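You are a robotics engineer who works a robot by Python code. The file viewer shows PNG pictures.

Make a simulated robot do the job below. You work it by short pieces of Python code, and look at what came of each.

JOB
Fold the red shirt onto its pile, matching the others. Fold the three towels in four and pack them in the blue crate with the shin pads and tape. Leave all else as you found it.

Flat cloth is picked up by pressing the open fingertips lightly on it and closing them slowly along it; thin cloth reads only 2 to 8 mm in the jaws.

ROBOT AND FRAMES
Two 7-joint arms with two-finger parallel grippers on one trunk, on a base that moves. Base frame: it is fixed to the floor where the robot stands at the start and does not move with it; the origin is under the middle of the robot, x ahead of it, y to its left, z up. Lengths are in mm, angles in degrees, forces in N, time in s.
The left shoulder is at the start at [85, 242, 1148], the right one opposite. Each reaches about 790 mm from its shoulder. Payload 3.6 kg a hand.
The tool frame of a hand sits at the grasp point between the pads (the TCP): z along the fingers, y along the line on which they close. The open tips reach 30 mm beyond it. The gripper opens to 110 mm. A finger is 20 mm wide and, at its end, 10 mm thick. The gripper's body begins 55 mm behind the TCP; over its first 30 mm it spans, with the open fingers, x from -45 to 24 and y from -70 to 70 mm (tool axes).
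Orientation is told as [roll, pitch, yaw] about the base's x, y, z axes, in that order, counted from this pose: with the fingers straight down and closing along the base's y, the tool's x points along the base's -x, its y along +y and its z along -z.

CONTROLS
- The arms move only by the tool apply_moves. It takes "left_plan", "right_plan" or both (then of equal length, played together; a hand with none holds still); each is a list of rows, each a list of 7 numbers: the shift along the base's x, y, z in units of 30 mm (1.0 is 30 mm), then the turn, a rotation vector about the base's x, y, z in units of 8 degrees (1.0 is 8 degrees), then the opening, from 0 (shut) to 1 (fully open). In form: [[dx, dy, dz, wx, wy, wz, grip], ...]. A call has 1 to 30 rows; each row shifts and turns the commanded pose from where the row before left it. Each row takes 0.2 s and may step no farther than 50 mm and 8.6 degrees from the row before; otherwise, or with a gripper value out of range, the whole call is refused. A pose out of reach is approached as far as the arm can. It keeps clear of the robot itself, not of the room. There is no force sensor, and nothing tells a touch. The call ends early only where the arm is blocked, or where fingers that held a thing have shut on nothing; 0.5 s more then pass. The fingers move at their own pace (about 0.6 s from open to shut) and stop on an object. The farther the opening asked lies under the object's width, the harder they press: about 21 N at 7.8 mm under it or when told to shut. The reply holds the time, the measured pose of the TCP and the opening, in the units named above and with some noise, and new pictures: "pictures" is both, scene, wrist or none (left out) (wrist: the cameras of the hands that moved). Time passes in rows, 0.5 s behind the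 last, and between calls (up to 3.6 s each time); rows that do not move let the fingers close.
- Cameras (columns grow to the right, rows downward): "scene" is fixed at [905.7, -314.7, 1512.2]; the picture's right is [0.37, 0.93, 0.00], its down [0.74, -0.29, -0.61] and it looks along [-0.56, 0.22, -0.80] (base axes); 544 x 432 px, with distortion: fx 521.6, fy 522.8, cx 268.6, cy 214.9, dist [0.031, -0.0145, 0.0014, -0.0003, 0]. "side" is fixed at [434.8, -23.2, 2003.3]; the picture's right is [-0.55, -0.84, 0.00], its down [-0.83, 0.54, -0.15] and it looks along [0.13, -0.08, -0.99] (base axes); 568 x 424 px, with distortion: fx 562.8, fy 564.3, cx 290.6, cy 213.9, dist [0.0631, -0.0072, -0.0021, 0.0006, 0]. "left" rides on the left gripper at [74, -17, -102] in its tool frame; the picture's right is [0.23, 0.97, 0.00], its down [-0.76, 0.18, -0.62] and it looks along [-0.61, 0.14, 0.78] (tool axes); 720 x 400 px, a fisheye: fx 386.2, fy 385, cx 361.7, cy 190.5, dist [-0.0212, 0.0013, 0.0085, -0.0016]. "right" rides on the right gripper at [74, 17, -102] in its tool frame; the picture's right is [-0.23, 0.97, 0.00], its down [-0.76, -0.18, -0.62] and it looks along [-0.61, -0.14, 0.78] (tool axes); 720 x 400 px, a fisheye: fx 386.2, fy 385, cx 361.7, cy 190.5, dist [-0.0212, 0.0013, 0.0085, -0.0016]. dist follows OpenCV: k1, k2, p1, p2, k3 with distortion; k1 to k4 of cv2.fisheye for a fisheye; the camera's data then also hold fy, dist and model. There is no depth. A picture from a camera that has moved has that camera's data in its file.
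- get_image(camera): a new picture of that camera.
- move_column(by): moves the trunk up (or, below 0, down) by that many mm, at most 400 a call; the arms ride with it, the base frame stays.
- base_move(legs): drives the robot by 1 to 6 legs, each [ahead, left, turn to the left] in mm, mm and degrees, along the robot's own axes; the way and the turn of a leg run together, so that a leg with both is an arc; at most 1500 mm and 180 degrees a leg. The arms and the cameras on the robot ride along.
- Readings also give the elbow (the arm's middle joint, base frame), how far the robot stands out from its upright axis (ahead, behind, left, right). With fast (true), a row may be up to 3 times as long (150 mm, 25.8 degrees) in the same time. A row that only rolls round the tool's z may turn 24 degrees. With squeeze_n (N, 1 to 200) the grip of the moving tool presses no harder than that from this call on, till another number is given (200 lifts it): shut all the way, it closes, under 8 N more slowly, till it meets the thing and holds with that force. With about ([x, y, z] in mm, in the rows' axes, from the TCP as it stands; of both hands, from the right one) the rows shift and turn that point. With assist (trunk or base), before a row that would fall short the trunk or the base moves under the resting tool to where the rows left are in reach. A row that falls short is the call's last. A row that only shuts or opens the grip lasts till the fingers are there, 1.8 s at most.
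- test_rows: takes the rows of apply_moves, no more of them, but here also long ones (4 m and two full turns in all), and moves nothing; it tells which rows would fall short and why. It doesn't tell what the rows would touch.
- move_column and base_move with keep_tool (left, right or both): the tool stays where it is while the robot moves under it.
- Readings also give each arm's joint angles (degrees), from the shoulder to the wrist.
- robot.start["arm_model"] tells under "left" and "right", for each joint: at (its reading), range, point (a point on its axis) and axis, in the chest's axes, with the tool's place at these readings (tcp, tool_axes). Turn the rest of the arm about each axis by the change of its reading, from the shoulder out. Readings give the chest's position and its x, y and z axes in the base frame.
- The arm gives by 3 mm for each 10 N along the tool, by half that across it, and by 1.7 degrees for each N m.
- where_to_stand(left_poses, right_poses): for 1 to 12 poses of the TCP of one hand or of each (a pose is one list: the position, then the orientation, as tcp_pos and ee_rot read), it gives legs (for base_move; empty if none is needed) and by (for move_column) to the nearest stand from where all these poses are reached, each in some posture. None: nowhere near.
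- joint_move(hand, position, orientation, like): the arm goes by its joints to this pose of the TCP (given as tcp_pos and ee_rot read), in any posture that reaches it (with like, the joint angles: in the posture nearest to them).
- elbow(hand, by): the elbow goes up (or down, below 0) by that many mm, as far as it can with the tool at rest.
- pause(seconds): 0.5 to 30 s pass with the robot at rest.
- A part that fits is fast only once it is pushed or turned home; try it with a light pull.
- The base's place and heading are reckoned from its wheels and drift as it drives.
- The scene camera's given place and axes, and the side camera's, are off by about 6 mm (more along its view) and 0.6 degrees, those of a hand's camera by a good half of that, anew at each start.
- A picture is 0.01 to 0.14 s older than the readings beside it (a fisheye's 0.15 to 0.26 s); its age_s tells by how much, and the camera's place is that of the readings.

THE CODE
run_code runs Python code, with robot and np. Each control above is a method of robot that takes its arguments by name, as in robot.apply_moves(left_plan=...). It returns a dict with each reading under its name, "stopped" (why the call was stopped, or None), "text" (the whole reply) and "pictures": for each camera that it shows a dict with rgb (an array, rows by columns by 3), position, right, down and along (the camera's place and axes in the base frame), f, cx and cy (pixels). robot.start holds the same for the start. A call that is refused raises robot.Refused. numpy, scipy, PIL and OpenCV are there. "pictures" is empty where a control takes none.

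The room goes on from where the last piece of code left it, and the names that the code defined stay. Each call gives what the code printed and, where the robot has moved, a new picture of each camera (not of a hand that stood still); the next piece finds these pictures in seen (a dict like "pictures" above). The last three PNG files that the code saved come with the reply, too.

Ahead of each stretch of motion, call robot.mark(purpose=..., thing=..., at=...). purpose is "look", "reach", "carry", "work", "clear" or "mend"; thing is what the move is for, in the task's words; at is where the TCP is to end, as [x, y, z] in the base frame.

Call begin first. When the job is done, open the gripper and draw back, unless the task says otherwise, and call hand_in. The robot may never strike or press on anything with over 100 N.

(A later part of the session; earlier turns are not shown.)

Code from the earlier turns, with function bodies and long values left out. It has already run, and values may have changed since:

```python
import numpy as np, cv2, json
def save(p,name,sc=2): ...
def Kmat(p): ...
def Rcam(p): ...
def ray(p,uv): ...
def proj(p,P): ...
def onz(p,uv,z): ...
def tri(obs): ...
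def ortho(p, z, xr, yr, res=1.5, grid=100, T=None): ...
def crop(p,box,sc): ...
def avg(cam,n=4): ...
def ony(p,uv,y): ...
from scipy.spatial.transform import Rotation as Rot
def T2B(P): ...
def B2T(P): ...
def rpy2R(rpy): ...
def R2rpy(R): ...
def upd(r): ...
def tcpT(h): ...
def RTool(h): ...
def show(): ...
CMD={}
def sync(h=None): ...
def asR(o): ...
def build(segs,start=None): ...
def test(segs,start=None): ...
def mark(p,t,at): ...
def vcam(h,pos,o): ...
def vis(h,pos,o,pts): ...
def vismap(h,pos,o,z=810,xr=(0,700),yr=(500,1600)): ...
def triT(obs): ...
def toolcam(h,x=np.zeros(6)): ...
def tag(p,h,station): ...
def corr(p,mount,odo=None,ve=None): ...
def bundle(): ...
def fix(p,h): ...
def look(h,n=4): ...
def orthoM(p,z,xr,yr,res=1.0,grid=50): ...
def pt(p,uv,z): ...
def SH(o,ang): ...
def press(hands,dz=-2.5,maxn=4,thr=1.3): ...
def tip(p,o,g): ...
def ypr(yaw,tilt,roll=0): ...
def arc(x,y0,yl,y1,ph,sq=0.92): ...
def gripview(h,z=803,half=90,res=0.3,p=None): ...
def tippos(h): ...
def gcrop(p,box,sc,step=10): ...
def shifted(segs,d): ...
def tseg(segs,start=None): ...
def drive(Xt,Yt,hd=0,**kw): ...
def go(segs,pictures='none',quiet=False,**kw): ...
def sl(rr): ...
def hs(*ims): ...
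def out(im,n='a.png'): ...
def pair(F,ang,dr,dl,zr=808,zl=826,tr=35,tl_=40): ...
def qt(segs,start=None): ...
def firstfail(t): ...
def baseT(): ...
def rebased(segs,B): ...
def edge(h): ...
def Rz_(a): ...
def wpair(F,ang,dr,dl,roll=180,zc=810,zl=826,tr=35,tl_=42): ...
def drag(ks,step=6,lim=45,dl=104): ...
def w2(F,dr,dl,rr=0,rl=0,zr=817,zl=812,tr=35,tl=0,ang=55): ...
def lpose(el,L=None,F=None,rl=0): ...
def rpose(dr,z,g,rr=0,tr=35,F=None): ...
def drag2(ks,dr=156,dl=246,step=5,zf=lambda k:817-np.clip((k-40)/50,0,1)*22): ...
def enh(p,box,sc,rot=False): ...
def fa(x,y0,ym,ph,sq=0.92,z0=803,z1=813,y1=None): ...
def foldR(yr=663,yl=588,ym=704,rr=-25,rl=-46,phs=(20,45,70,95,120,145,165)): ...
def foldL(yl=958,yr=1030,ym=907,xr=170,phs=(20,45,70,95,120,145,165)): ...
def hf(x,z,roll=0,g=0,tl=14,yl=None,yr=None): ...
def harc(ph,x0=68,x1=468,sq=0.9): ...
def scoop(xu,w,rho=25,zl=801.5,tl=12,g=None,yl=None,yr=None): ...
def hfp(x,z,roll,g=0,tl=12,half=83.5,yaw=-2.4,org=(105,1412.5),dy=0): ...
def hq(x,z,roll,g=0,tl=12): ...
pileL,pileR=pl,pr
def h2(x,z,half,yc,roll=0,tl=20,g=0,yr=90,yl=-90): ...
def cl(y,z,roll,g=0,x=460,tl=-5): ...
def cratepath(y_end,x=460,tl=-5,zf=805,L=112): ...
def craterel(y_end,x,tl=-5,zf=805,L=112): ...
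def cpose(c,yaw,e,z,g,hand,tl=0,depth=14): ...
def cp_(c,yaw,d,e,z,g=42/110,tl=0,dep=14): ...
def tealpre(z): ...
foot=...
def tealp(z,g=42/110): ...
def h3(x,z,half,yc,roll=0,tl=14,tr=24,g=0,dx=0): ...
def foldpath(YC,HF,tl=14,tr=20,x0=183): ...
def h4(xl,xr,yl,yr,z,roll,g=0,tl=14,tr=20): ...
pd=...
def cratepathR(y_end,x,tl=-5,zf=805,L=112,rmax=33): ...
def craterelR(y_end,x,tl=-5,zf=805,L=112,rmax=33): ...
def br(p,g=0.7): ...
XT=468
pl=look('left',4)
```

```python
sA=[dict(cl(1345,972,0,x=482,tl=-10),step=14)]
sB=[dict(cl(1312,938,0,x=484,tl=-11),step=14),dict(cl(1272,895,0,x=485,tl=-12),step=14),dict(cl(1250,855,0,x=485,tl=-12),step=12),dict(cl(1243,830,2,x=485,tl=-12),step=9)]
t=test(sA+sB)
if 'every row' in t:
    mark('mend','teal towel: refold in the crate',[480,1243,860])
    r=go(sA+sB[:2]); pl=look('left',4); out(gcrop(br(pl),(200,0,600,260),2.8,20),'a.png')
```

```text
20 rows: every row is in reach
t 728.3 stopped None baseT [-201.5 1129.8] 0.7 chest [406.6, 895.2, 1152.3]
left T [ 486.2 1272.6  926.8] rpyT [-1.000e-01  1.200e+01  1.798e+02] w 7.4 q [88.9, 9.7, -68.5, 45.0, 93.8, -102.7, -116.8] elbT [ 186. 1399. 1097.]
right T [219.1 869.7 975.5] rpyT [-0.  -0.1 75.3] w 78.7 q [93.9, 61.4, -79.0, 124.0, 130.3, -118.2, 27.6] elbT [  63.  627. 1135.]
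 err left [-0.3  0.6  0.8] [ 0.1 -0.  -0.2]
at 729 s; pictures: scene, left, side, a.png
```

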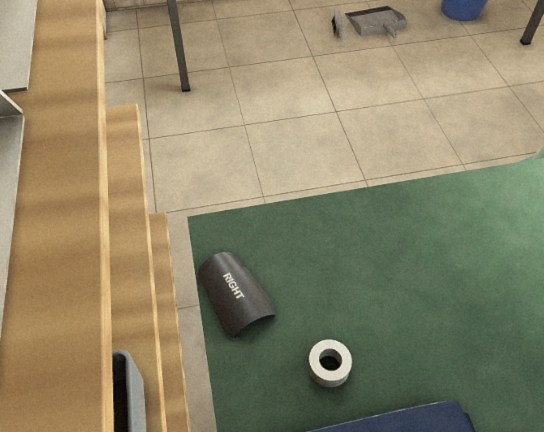

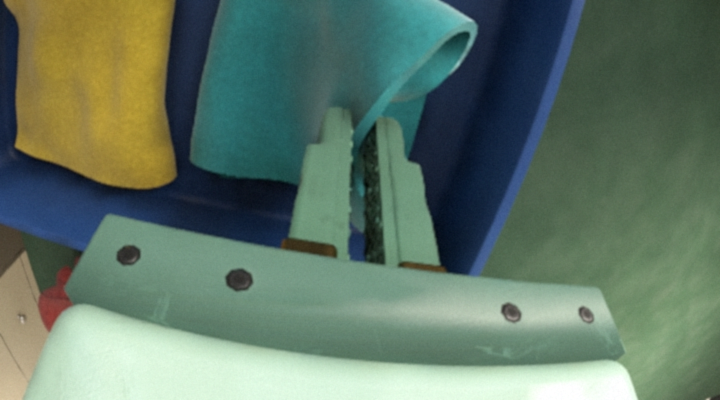

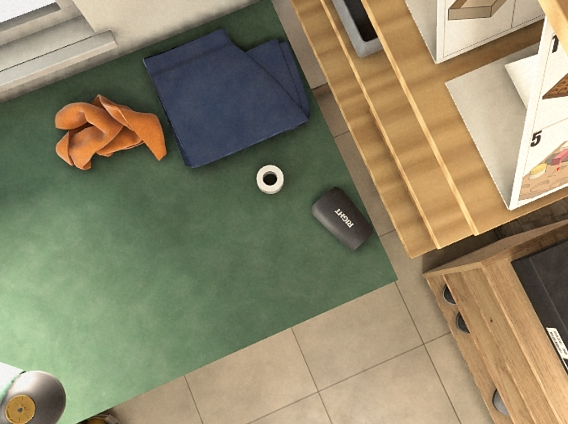

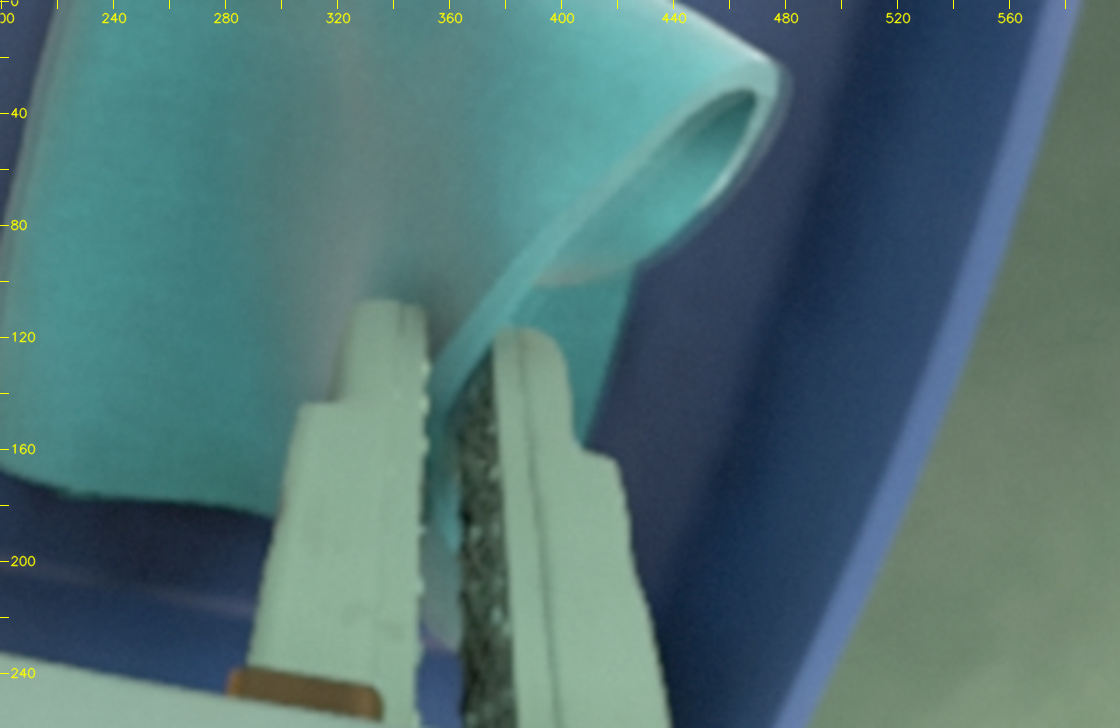

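```python
e1=pt(pl,(426,100),814); e2=pt(pl,(411,156),814); print(e1,e2,'crease',pt(pl,(203,140),825),pt(pl,(218,30),825),'near edge',pt(pl,(260,180),835))
ye=(e1[1]+e2[1])/2+21
sB=[dict(cl(ye+7,855,0,x=484,tl=-12),step=12),dict(cl(ye,829,2,x=484,tl=-12),step=9)]
rl=[dict(cl(ye,831,2,g=0.2,x=484,tl=-12),n=3),dict(cl(ye-6,858,1,g=0.2,x=483,tl=-12),step=9),dict(cl(ye+5,905,0,g=0.4,x=478,tl=-14),step=25)]
up=[dict(left=([455,1345,1015],ypr(-180,-28,0),0.9),step=30)]
t=test(sB+rl+up)
if 'every row' in t:
    r=go(sB,quiet=True)
    mark('clear','teal towel in the crate',[455,1345,1015])
    r=go(rl+up); pl=look('left',4); crate3=pl
    out(gcrop(br(pl),(100,0,560,260),2.8,20),'a.png')
    out(orthoM(br(pl),828,(350,680),(1150,1600),0.55,50),'b.png')
```

```text
[ 494.88429056 1226.21532966  814.        ] [ 456.91771726 1225.56195276  814.        ] crease [ 447.30046577 1356.24919885  825.        ] [ 515.1613162  1354.29477875  825.        ] near edge [ 432.05810833 1315.89485394  835.        ]
22 rows: every row is in reach
t 734.1 stopped None baseT [-201.5 1129.8] 0.7 chest [406.1, 895.3, 1153.5]
left T [ 454.2 1345.4 1016. ] rpyT [   0.    28.2 -179.9] w 98.9 q [88.7, 33.4, -65.1, 83.3, 90.9, -104.4, -104.3] elbT [ 148. 1522. 1107.]
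right T [219.  869.7 975.4] rpyT [-0.  -0.1 75.3] w 78.7 q [93.7, 61.4, -79.1, 123.9, 130.1, -118.1, 27.5] elbT [  62.  627. 1136.]
 err left [-0.8  0.4  1. ] [ 0.  -0.2  0.1]
at 734 s; pictures: scene, left, side, a.png, b.png
```

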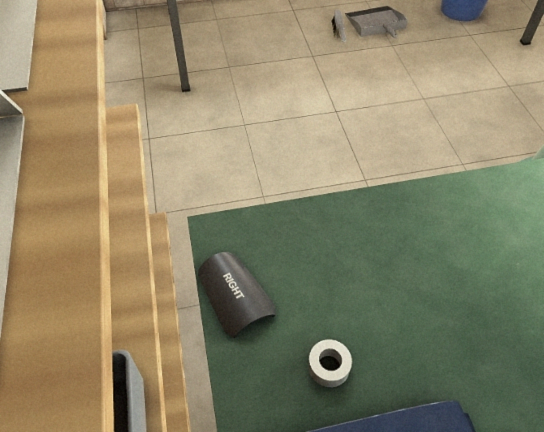

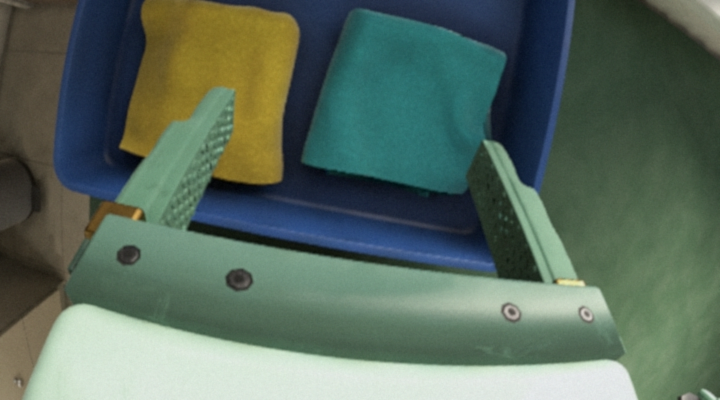

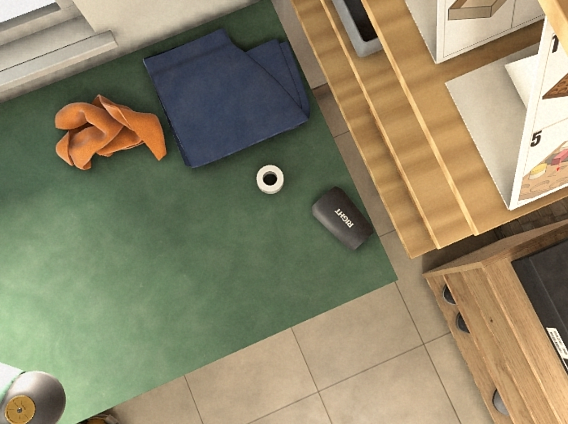

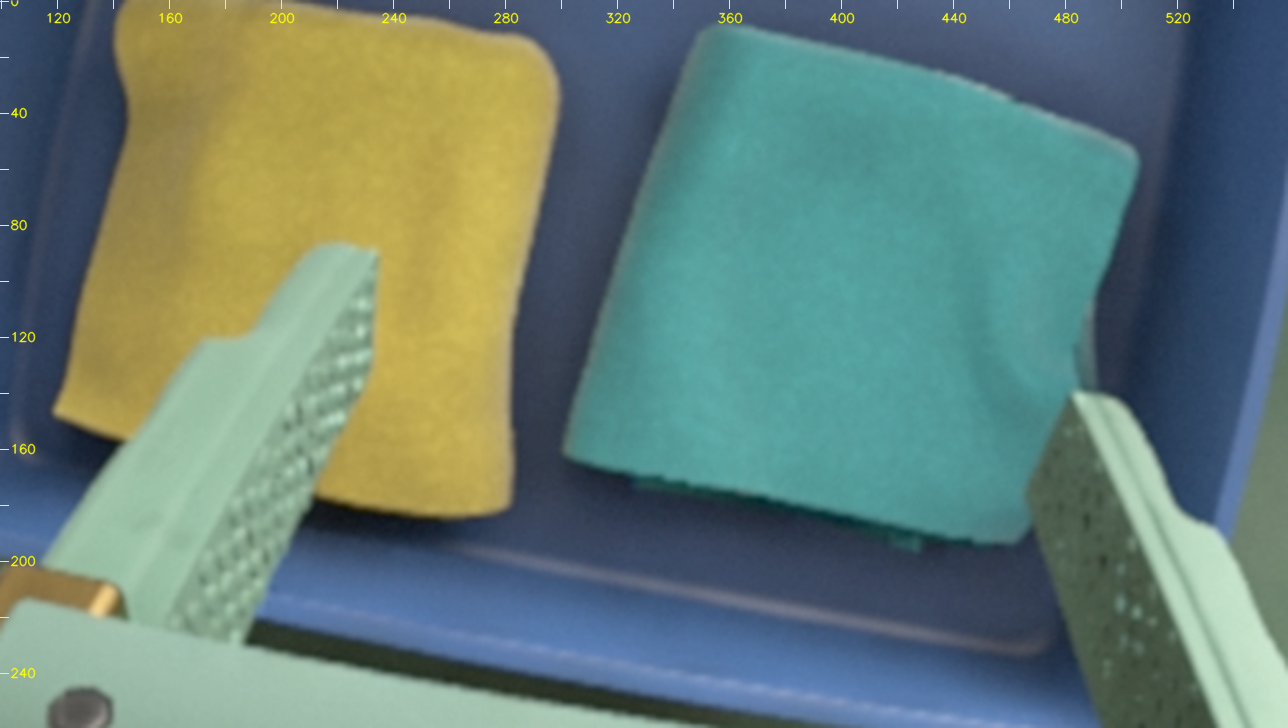

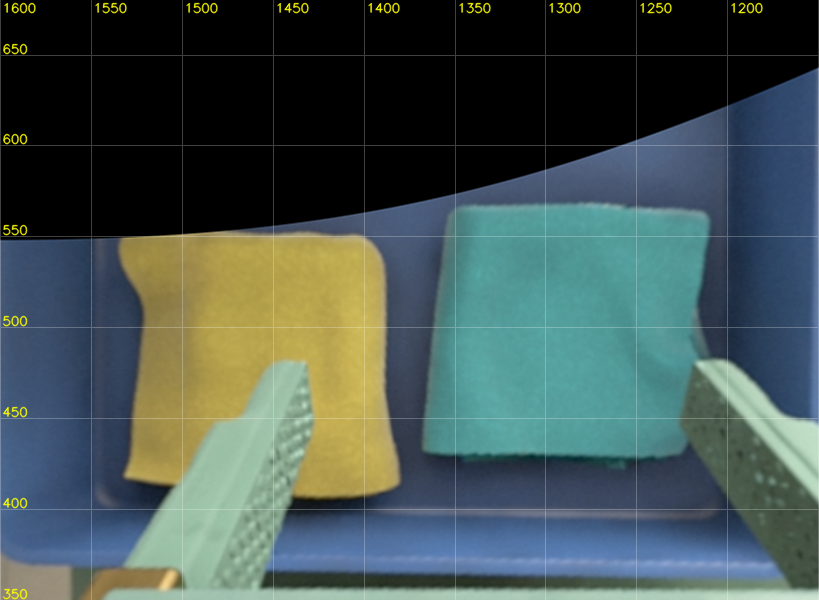

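```python
def padpath(P,roll=8,tl=0,zf=805):
    R=ypr(90,tl,-roll); dz=39.5*np.sin(np.radians(roll))
    return [dict(right=tip([P[0]-40,P[1],945],R,0.55),step=35),dict(right=tip([P[0]-10,P[1],895],R,0.55),step=20),dict(right=tip([*P,zf+dz+3],R,0.55),step=12)]
for B in ((-200,1150,60),(-200,1190,60),(-200,1170,70),(-200,1200,70),(-200,1190,80),(-205,1220,55)):
    t=qt(rebased(padpath([598,1374]),B)); print(B,'OK' if 'every row' in t else t[:150])
out(hs(br(pileL)['rgb'],br(pileR)['rgb']),'a.png')
out(gcrop(br(pd),(0,0,300,130),4,20),'b.png')
```

```text
(-200, 1150, 60) OK
(-200, 1190, 60) OK
(-200, 1170, 70) OK
(-200, 1200, 70) OK
(-200, 1190, 80) OK
(-205, 1220, 55) OK
at 734 s; pictures: scene, side, a.png, b.png
```

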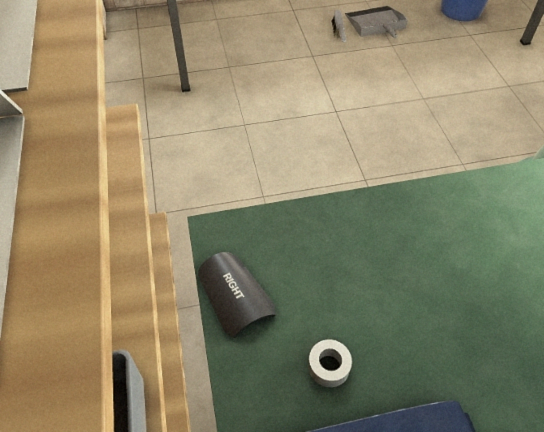

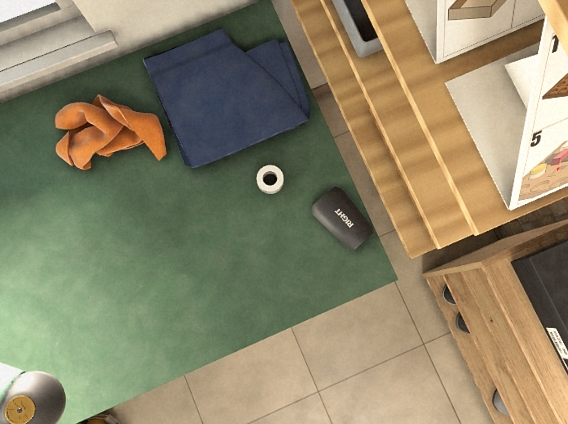

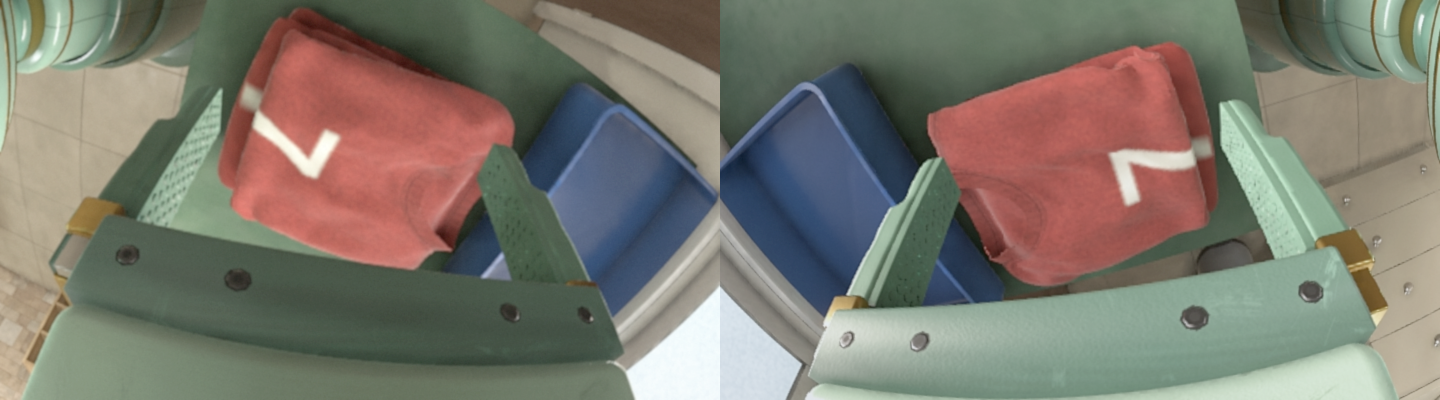

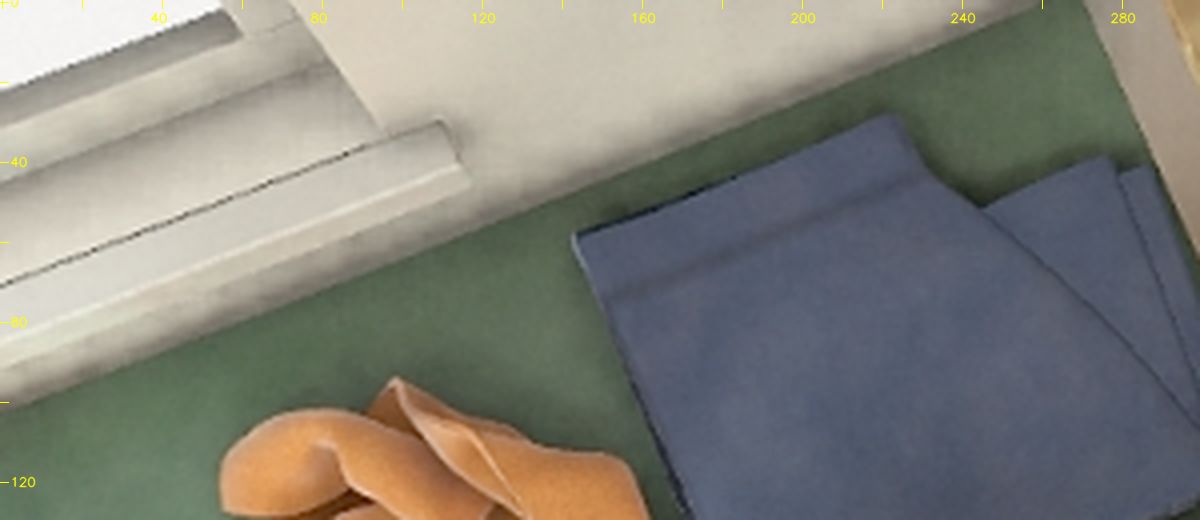

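```python
seg=[dict(left=([225,1300,1020],ypr(-130,0,0),0.6),right=tip([270,800,950],ypr(40,0),0.55),step=32)]
t=test(seg)
if 'every row' in t:
    mark('carry','LEFT shin pad to the crate',[558,1374,975])
    r=go(seg,quiet=True)
    r=drive(-205,1165,60); CMD['right']=(tcpT('right'),RTool('right'),0.55)
    pp=padpath([598,1374]); t=test(pp)
    if 'every row' in t:
        r=go(pp[:1]); pr=look('right',4)
        out(hs(orthoM(br(pr),879,(380,720),(1200,1620),0.7,50),orthoM(br(pr),806,(380,720),(1200,1620),0.7,50)),'b.png')
```

```text
8 rows: every row is in reach
t 739.3 stopped None baseT [-200.1 1162.3] 60.1 chest [386.5, 991.1, 1153.6]
left T [-138.3 1617.8 1020.7] rpyT [ -0.1   0.3 -70.8] w 66.0 q [107.8, 44.0, -86.9, 118.5, 137.4, -116.5, -17.0] elbT [-423. 1662. 1183.]
right T [ 316.3 1401.   980. ] rpyT [ 0.1  0.  99.3] w 78.7 q [96.6, 65.1, -81.6, 109.5, 129.5, -117.1, 44.4] elbT [ 359. 1115. 1144.]
17 rows: every row is in reach
t 741.4 stopped None baseT [-200.1 1162.3] 60.1 chest [386.3, 991.2, 1153.6]
left T [-138.2 1617.8 1020.7] rpyT [ -0.1   0.3 -70.8] w 66.0 q [107.8, 44.0, -87.0, 118.5, 137.4, -116.5, -17.0] elbT [-423. 1662. 1183.]
right T [ 553.4 1374.2  974.3] rpyT [-8.2  0.1 89.9] w 78.7 q [92.6, 60.3, -73.6, 61.1, 111.9, -113.0, 6.6] elbT [ 357. 1141. 1134.]
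 err right [-0.5  0.2 -0.4] [-0.1 -0.2 -0.1]
at 741 s; pictures: scene, right, left, side, b.png
```

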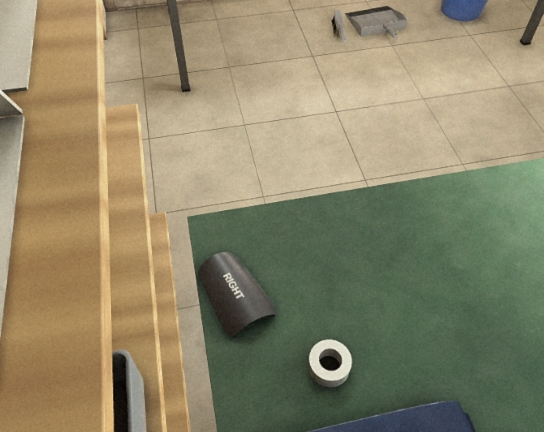

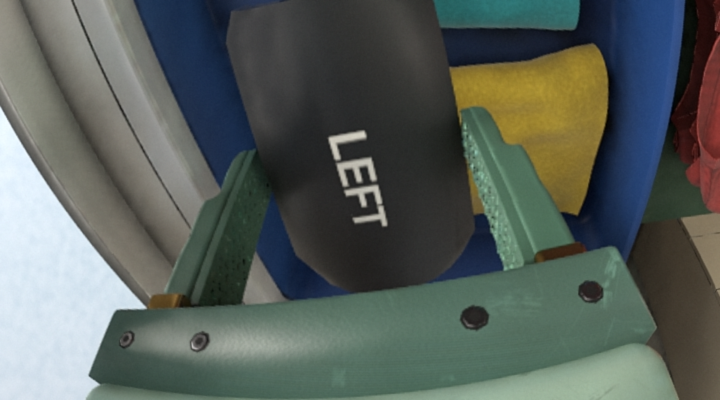

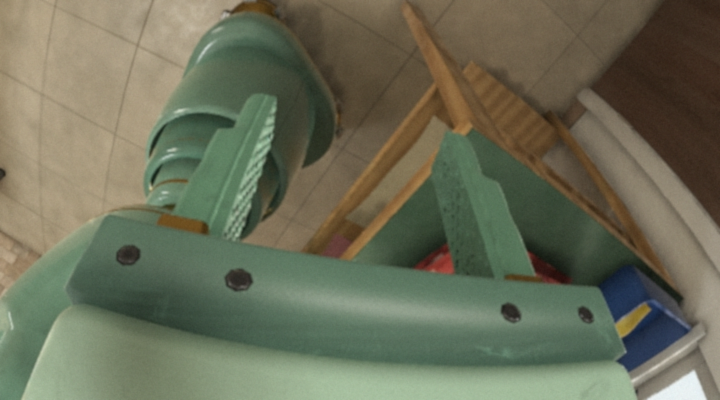

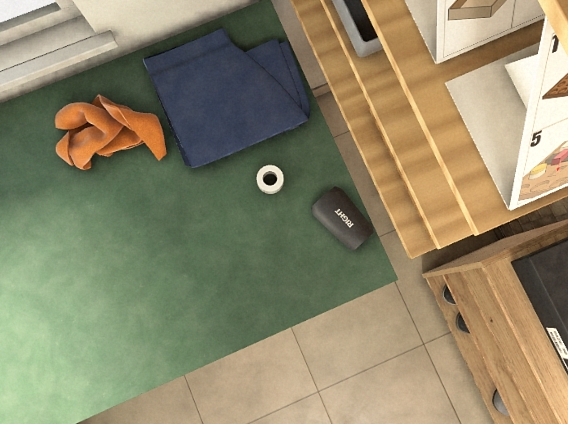

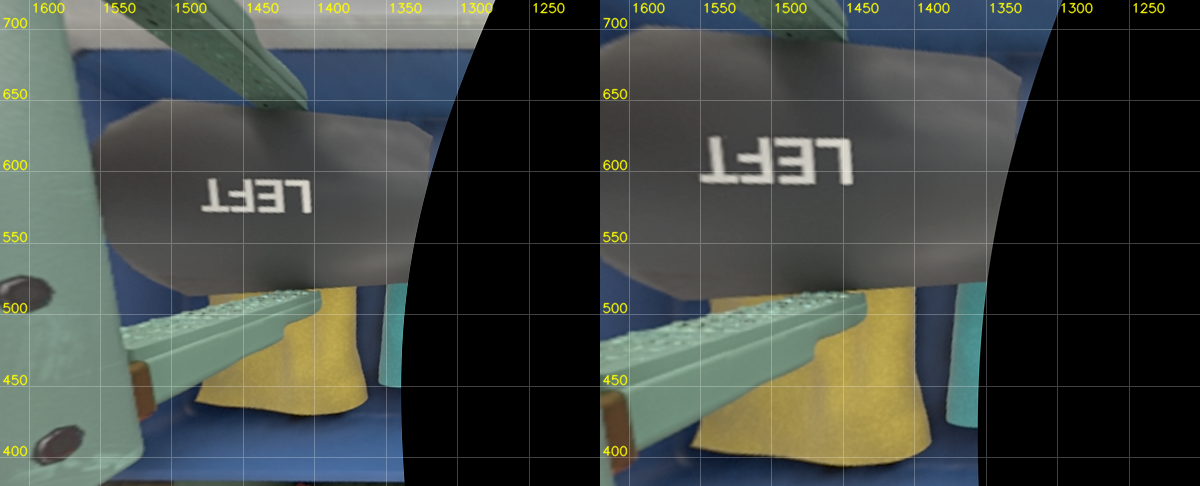

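```python
R=ypr(90,0,-5); P=[614,1405]
seg=[dict(right=tip([606,1402,900],R,0.55),step=22),dict(right=tip([*P,850],R,0.55),step=18)]
dn=[dict(right=tip([*P,818],R,0.55),step=12),dict(right=tip([*P,809],R,0.55),step=4)]
t=test(seg+dn)
if 'every row' in t:
    mark('carry','LEFT shin pad into the crate',[611,1405,839])
    r=go(seg); pr=look('right',3)
    out(br(pr)['rgb'],'a.png')
    out(hs(orthoM(br(pr),879,(480,720),(1300,1600),0.5,50),orthoM(br(pr),825,(480,720),(1300,1600),0.5,50)),'b.png')
```

```text
13 rows: right hand would fall short: row 4, 5, 6, 7, 10 (row 4: the arm is stretched; short by 11.0 mm and 0.0 degrees; the last pose is in reach with the trunk moved by -200.0 mm; with assist the robot looks for a place from which the rows are in reach)
at 741 s; pictures: scene, side
```

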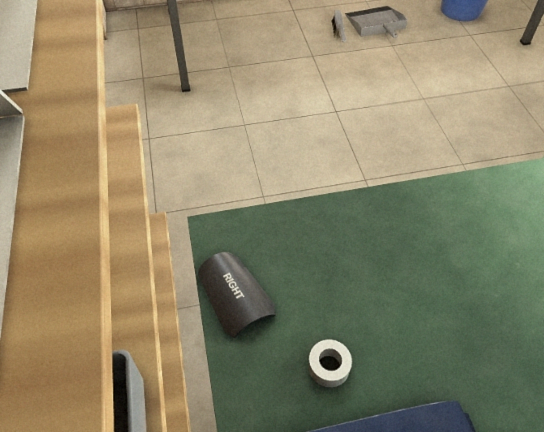

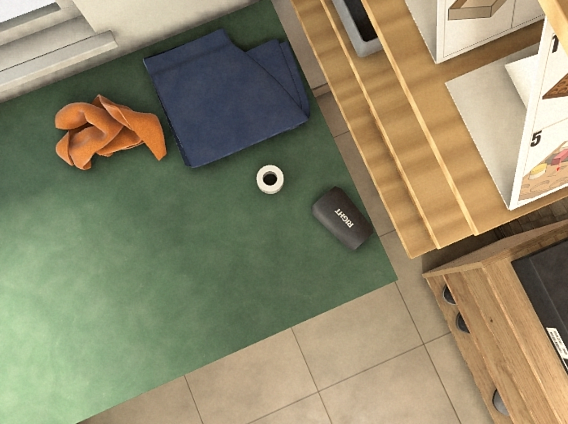

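```python
for roll,tl,P in ((8,2,[615,1402]),(9,3,[615,1402]),(10,4,[615,1402]),(12,4,[615,1400])):
    R=ypr(90,tl,-roll); zc=804+2+39.5*np.sin(np.radians(roll))+65*np.sin(np.radians(tl))*0.5
    seg=[dict(right=tip([P[0]-12,P[1]-3,900],R,0.55),step=22),dict(right=tip([P[0]-4,P[1],850],R,0.55),step=18)]
    dn=[dict(right=tip([*P,zc+9],R,0.55),step=12),dict(right=tip([*P,zc],R,0.55),step=4)]
    t=test(seg+dn)
    if 'every row' in t: break
print(roll,tl,P,zc)
if 'every row' in t:
    mark('carry','LEFT shin pad into the crate',[610,1402,843])
    r=go(seg); pr=look('right',3)
    out(br(pr)['rgb'],'a.png')
    out(hs(orthoM(br(pr),879,(480,720),(1300,1600),0.5,50),orthoM(br(pr),825,(480,720),(1300,1600),0.5,50)),'b.png')
```

```text
13 rows: right hand would fall short: row 7, 9, 10 (row 7: the arm is stretched; short by 18.0 mm and 0.0 degrees; the last pose is in reach with the trunk moved by -150.0 mm; with assist the robot looks for a place from which the rows are in reach)
13 rows: right hand would fall short: row 8, 10 (row 8: the arm is stretched; short by 10.0 mm and 0.0 degrees; the last pose is in reach with the trunk moved by -150.0 mm; with assist the robot looks for a place from which the rows are in reach)
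13 rows: right hand would fall short: row 10 (row 10: the arm is stretched; short by 10.0 mm and 0.0 degrees; the last pose is in reach with the trunk moved by -150.0 mm; with assist the robot looks for a place from which the rows are in reach)
13 rows: every row is in reach
12 4 [615, 1400] 816.4795971839856
t 743.2 stopped None baseT [-200.1 1162.3] 60.1 chest [386.4, 991.1, 1153.6]
left T [-138.2 1617.7 1020.8] rpyT [ -0.1   0.3 -70.8] w 66.0 q [107.8, 44.0, -87.0, 118.5, 137.4, -116.5, -17.0] elbT [-423. 1662. 1183.]
right T [ 605.2 1400.1  878.7] rpyT [-12.   -3.9  89.9] w 78.7 q [84.5, 46.5, -70.1, 31.6, 97.3, -87.8, -18.8] elbT [ 339. 1208. 1096.]
 err right [ 0.4 -0.5 -0.8] [-0.1  0.  -0.1]
at 743 s; pictures: scene, right, side, a.png, b.png
```

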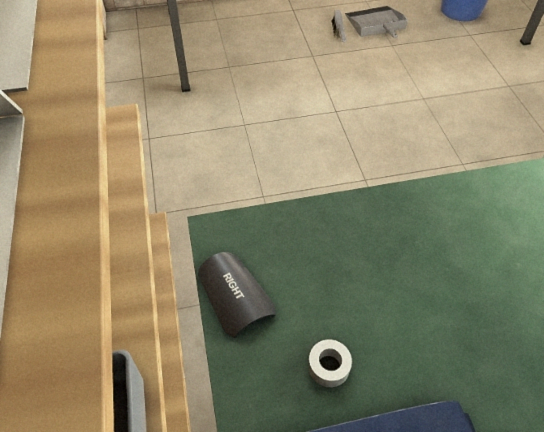

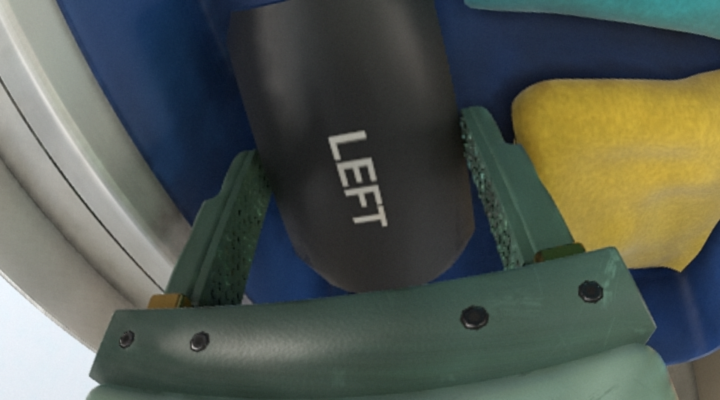

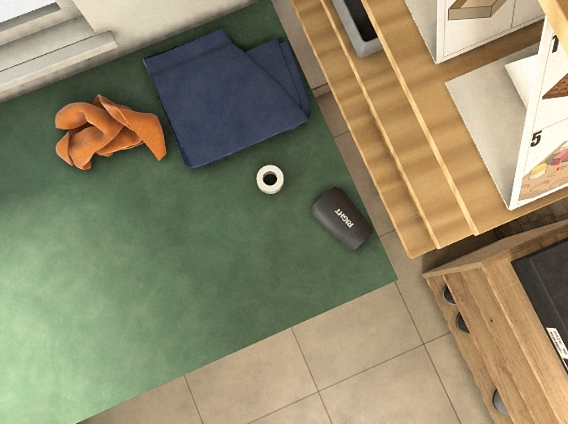

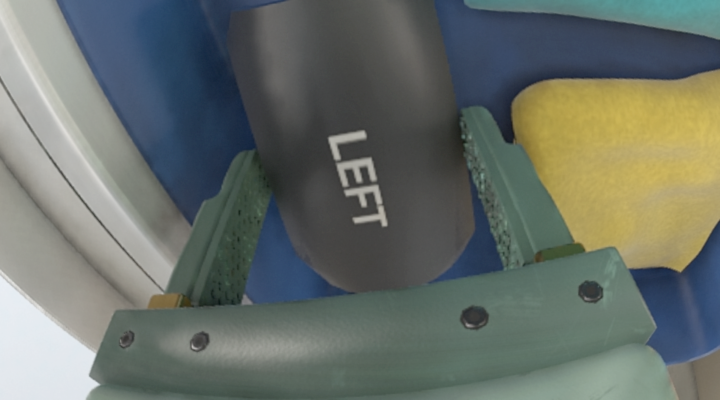

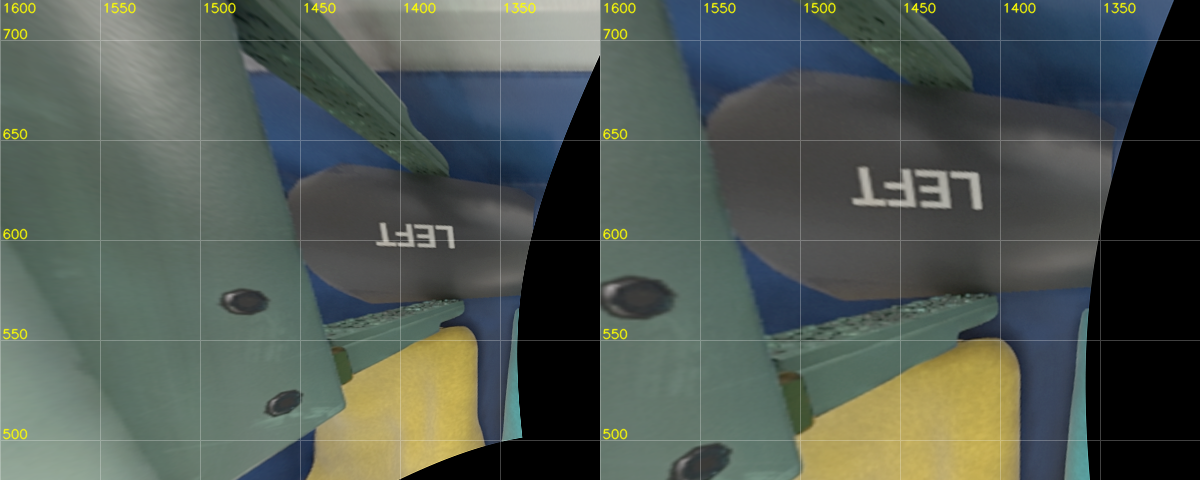

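```python
r=go(dn)
mark('clear','LEFT shin pad in the crate',[560,1380,980])
seg=[dict(right=(None,None,0.80),n=3),dict(right=tip([611,1400,850],R,0.82),step=12),dict(right=tip([600,1392,900],R,0.85),step=25),dict(right=tip([590,1345,960],ypr(90,0,4),0.9),step=25)]
t=test(seg)
if 'every row' in t:
    r=go(seg); pr=look('right',4)
    out(br(pr)['rgb'],'a.png')
    out(orthoM(br(pr),820,(380,720),(1200,1620),0.55,50),'b.png')
```

```text
t 744.6 stopped None baseT [-200.1 1162.3] 60.1 chest [386.3, 991.1, 1153.6]
left T [-138.2 1617.7 1020.7] rpyT [ -0.1   0.3 -70.8] w 66.0 q [107.8, 44.0, -87.0, 118.5, 137.4, -116.5, -17.0] elbT [-423. 1662. 1183.]
right T [ 608.2 1400.8  845.9] rpyT [-12.   -3.9  89.9] w 78.7 q [83.5, 39.5, -69.1, 17.0, 95.6, -81.3, -28.7] elbT [ 324. 1242. 1086.]
 err right [-0.5  0.2 -0. ] [-0.1  0.  -0.1]
13 rows: every row is in reach
t 748.6 stopped None baseT [-200.1 1162.3] 60.1 chest [386.3, 990.8, 1154.0]
left T [-138.1 1617.5 1020.8] rpyT [ -0.1   0.3 -70.8] w 66.0 q [107.7, 44.0, -87.0, 118.5, 137.3, -116.5, -17.0] elbT [-423. 1662. 1184.]
right T [ 589.9 1343.   990.3] rpyT [ 3.9 -0.2 89.7] w 99.6 q [102.5, 43.6, -79.5, 12.4, 121.8, -120.5, -19.7] elbT [ 337. 1229. 1165.]
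 err right [-2.2 -2.   0.4] [ 0.2 -0.1 -0.3]
at 749 s; pictures: scene, right, side, a.png, b.png
```

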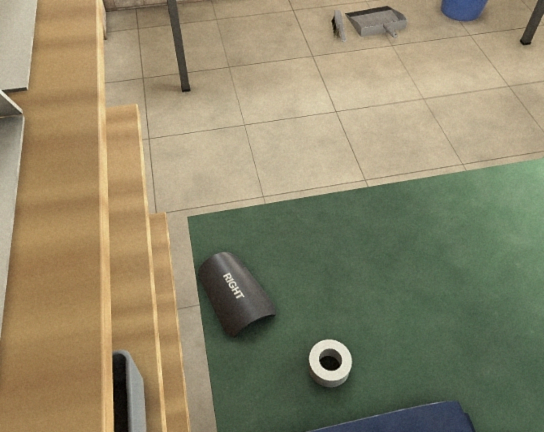

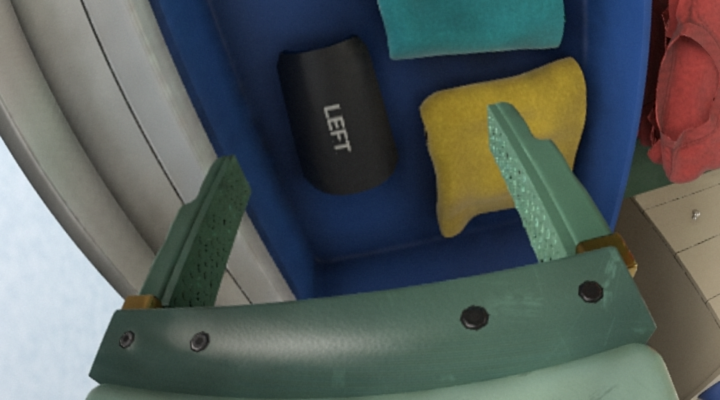

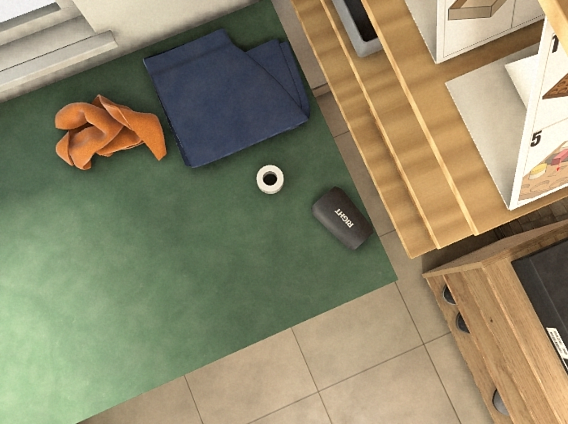

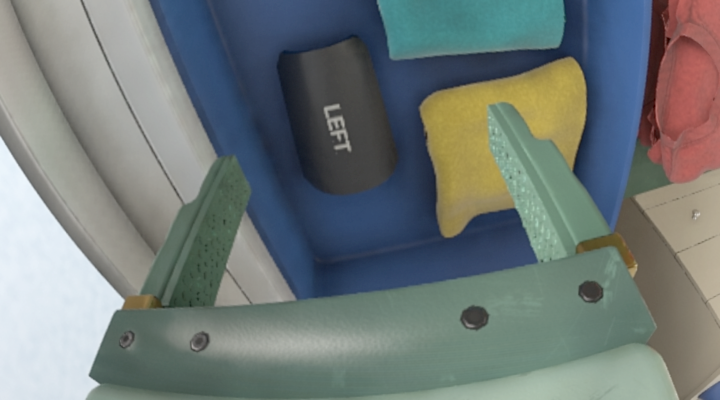

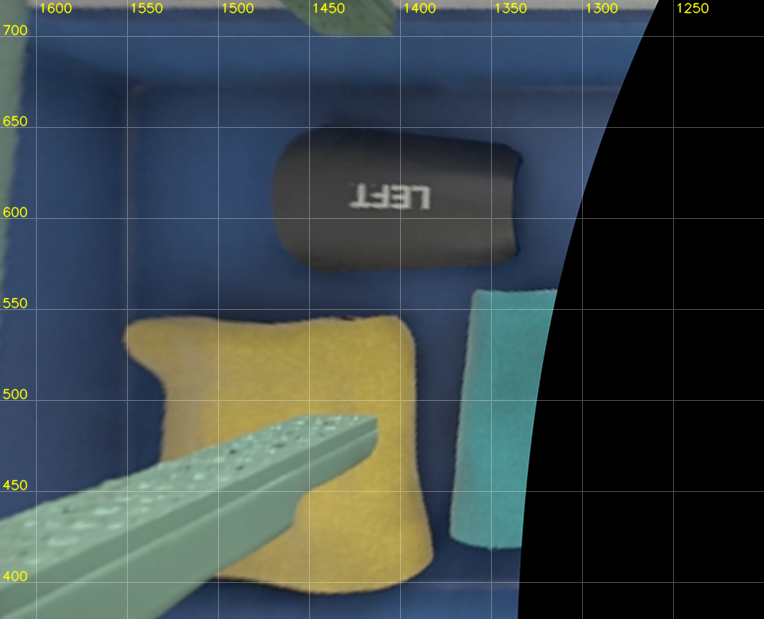

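```python
def rel2T(p,R,g):
    b=baseT(); Rz=Rot.from_euler('z',b[2],degrees=True).as_matrix()
    return (Rz@np.array(p,float)+[b[0],b[1],0],Rz@asR(R),g)
seg=[dict(left=rel2T([500,60,1000],ypr(-55,10),0.9),right=rel2T([520,-245,1000],ypr(25,12),0.9),step=40)]
t=test(seg)
if 'every row' in t:
    mark('reach','orange towel',[320,350,1000])
    r=go(seg,quiet=True)
    r=drive(-205,595,0)
    pl=look('left',5); pr=look('right',5); pd=look('side',5)
    out(np.vstack([br(pl)['rgb'],br(pr)['rgb']]),'a.png')
```

```text
10 rows: every row is in reach
t 755.5 stopped None baseT [-214.9  590.9] -0.6 chest [298.5, 367.6, 1154.1]
left T [286.7 638.  999.5] rpyT [  0.1 -10.  -55.7] w 98.9 q [110.5, 25.4, -96.4, 99.6, 122.8, -92.0, 46.2] elbT [ 161.  935. 1200.]
right T [302.7 333.2 999.3] rpyT [  0.  -12.2  24.2] w 99.6 q [101.9, 54.1, -85.8, 107.0, 118.3, -101.6, 59.6] elbT [  67.  108. 1159.]
at 756 s; pictures: scene, right, left, side, a.png
```

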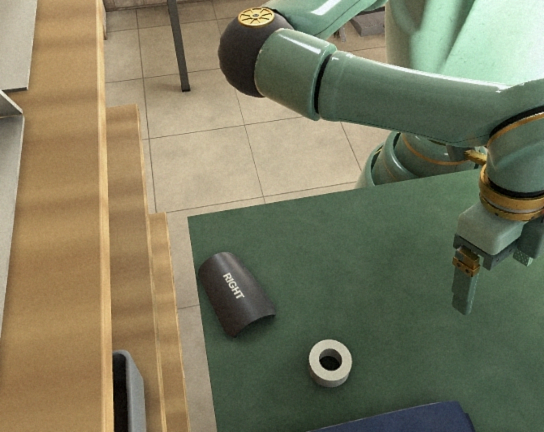

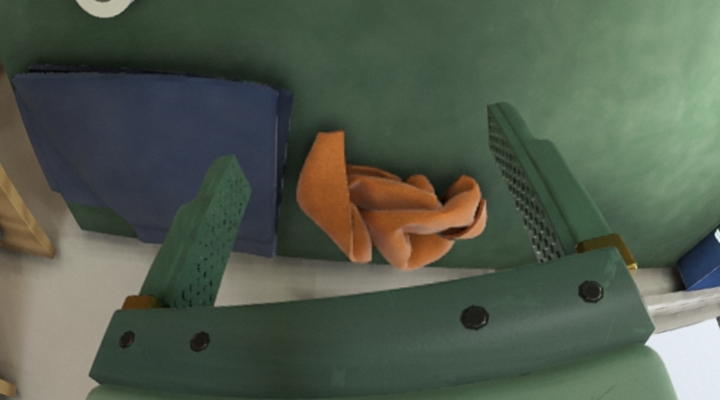

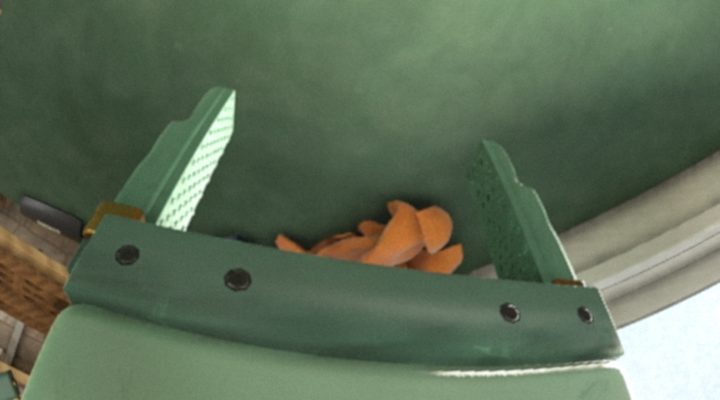

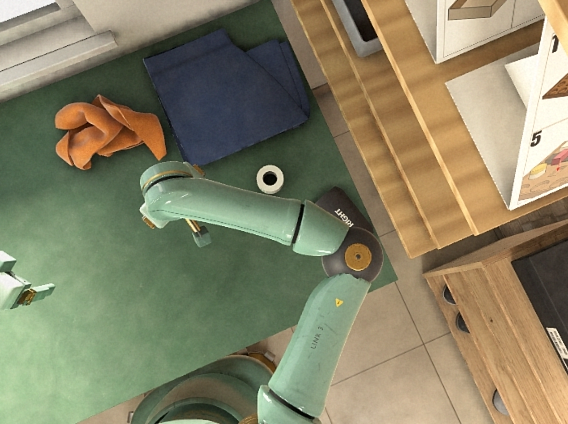

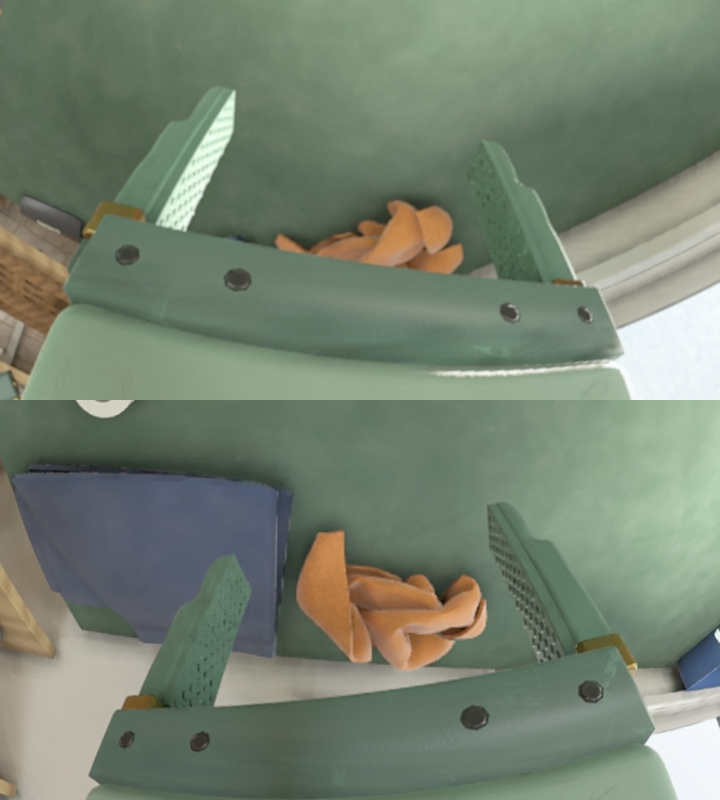

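```python
out(gcrop(br(pr),(270,110,500,280),5,20),'a.png')
out(hs(orthoM(br(pr),808,(400,680),(270,600),0.45,50),orthoM(br(pd),808,(400,680),(270,600),0.45,50)),'b.png')
print(triT([(pr,(343,131)),(pd,(158.5,160))]),triT([(pr,(319,132)),(pd,(165.5,153))]))
print([pt(pr,(343,131),z).round() for z in (805,815)],[pt(pr,(319,132),z).round() for z in (805,815)])
print('shorts',pt(pr,(293,92),808).round(),pt(pr,(286,150),808).round(),pt(pr,(279,88),825).round())
```

```text
(array([445.8, 358.9, 802.5]), [5.6, 5.6]) (array([454.8, 338.2, 798.8]), [6.9, 6.9])
[array([444., 353., 805.]), array([435., 351., 815.])] [array([448., 331., 805.]), array([439., 330., 815.])]
shorts [403. 303. 808.] [474. 302. 808.] [388. 292. 825.]
at 756 s; pictures: a.png, b.png
```

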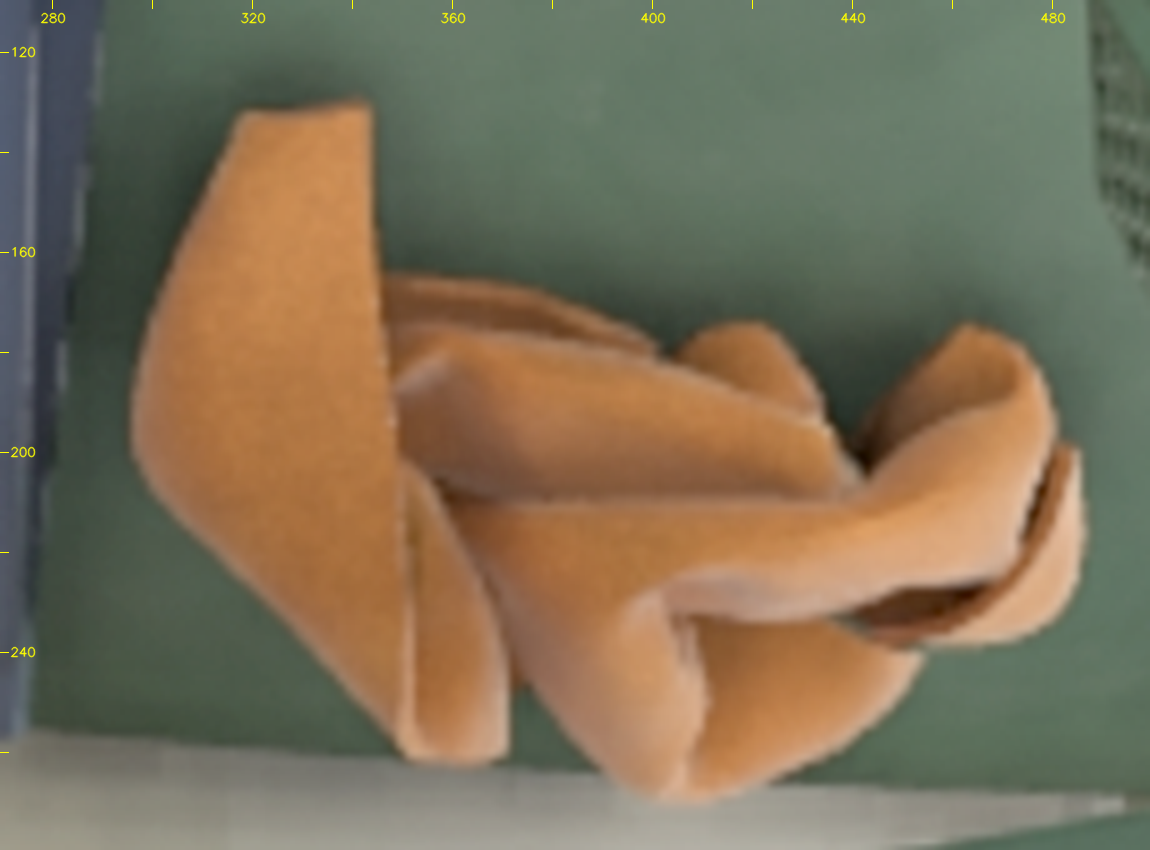

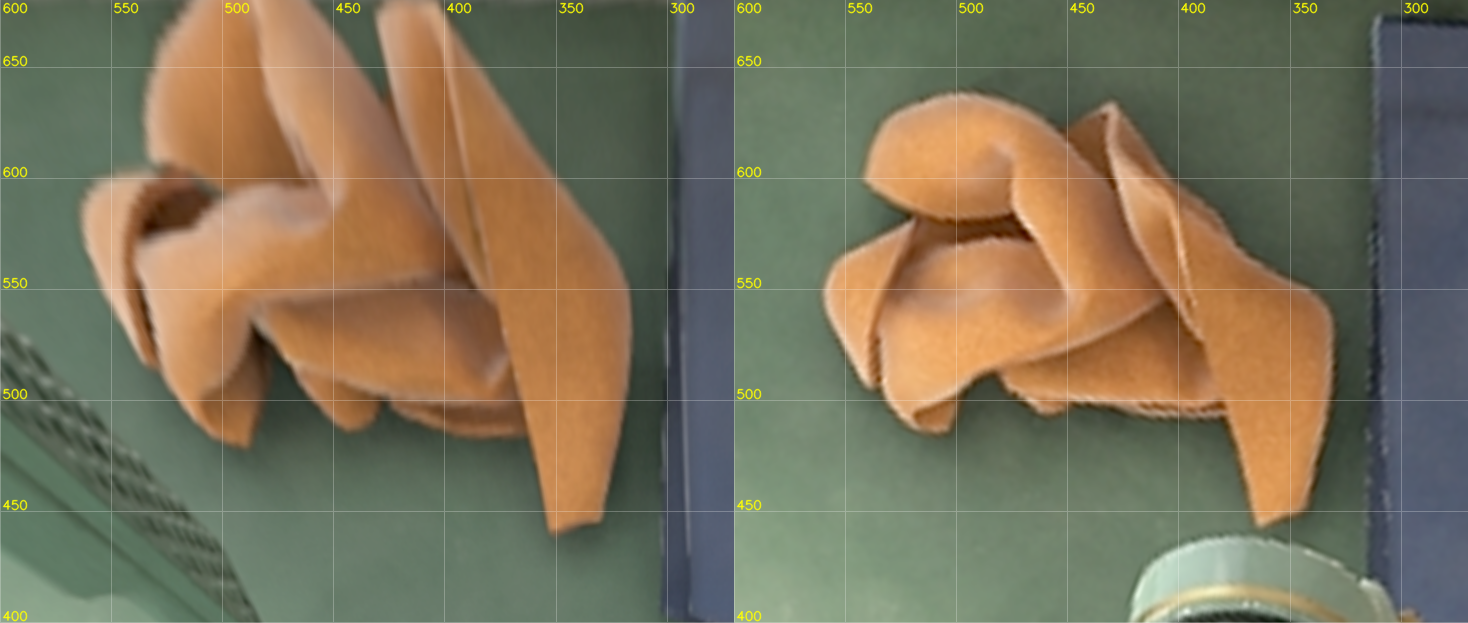

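```python
C=np.array([441.5,352.]); 
def op(z,g=42/110): return dict(right=cp_(C,52,(1,-1),-4,z,g,tl=10,dep=15))
pre=[dict(op(895),step=32),dict(op(850),step=20)]
t=test(pre+[op(802)])
if 'every row' in t:
    mark('reach','orange towel corner',[450,340,880])
    r=go(pre); pr=look('right',4)
    out(gcrop(foot(br(pr),op(802)['right'],42),(200,0,560,270),3,20),'a.png')
```

```text
11 rows: every row is in reach
t 758.3 stopped None baseT [-214.7  591.1] -0.6 chest [299.4, 368.4, 1154.0]
left T [287.4 639.1 999.3] rpyT [  0.1 -10.1 -55.7] w 98.9 q [110.5, 25.5, -96.4, 99.6, 122.8, -92.0, 46.2] elbT [ 160.  935. 1200.]
right T [451.5 341.5 880.7] rpyT [-0.1 -9.9 52. ] w 41.5 q [87.2, 24.5, -77.3, 47.1, 109.8, -94.0, -3.6] elbT [ 152.  240. 1090.]
 err right [-0.1  0.9  0. ] [-0.1 -0.  -0. ]
at 758 s; pictures: scene, right, side, a.png
```

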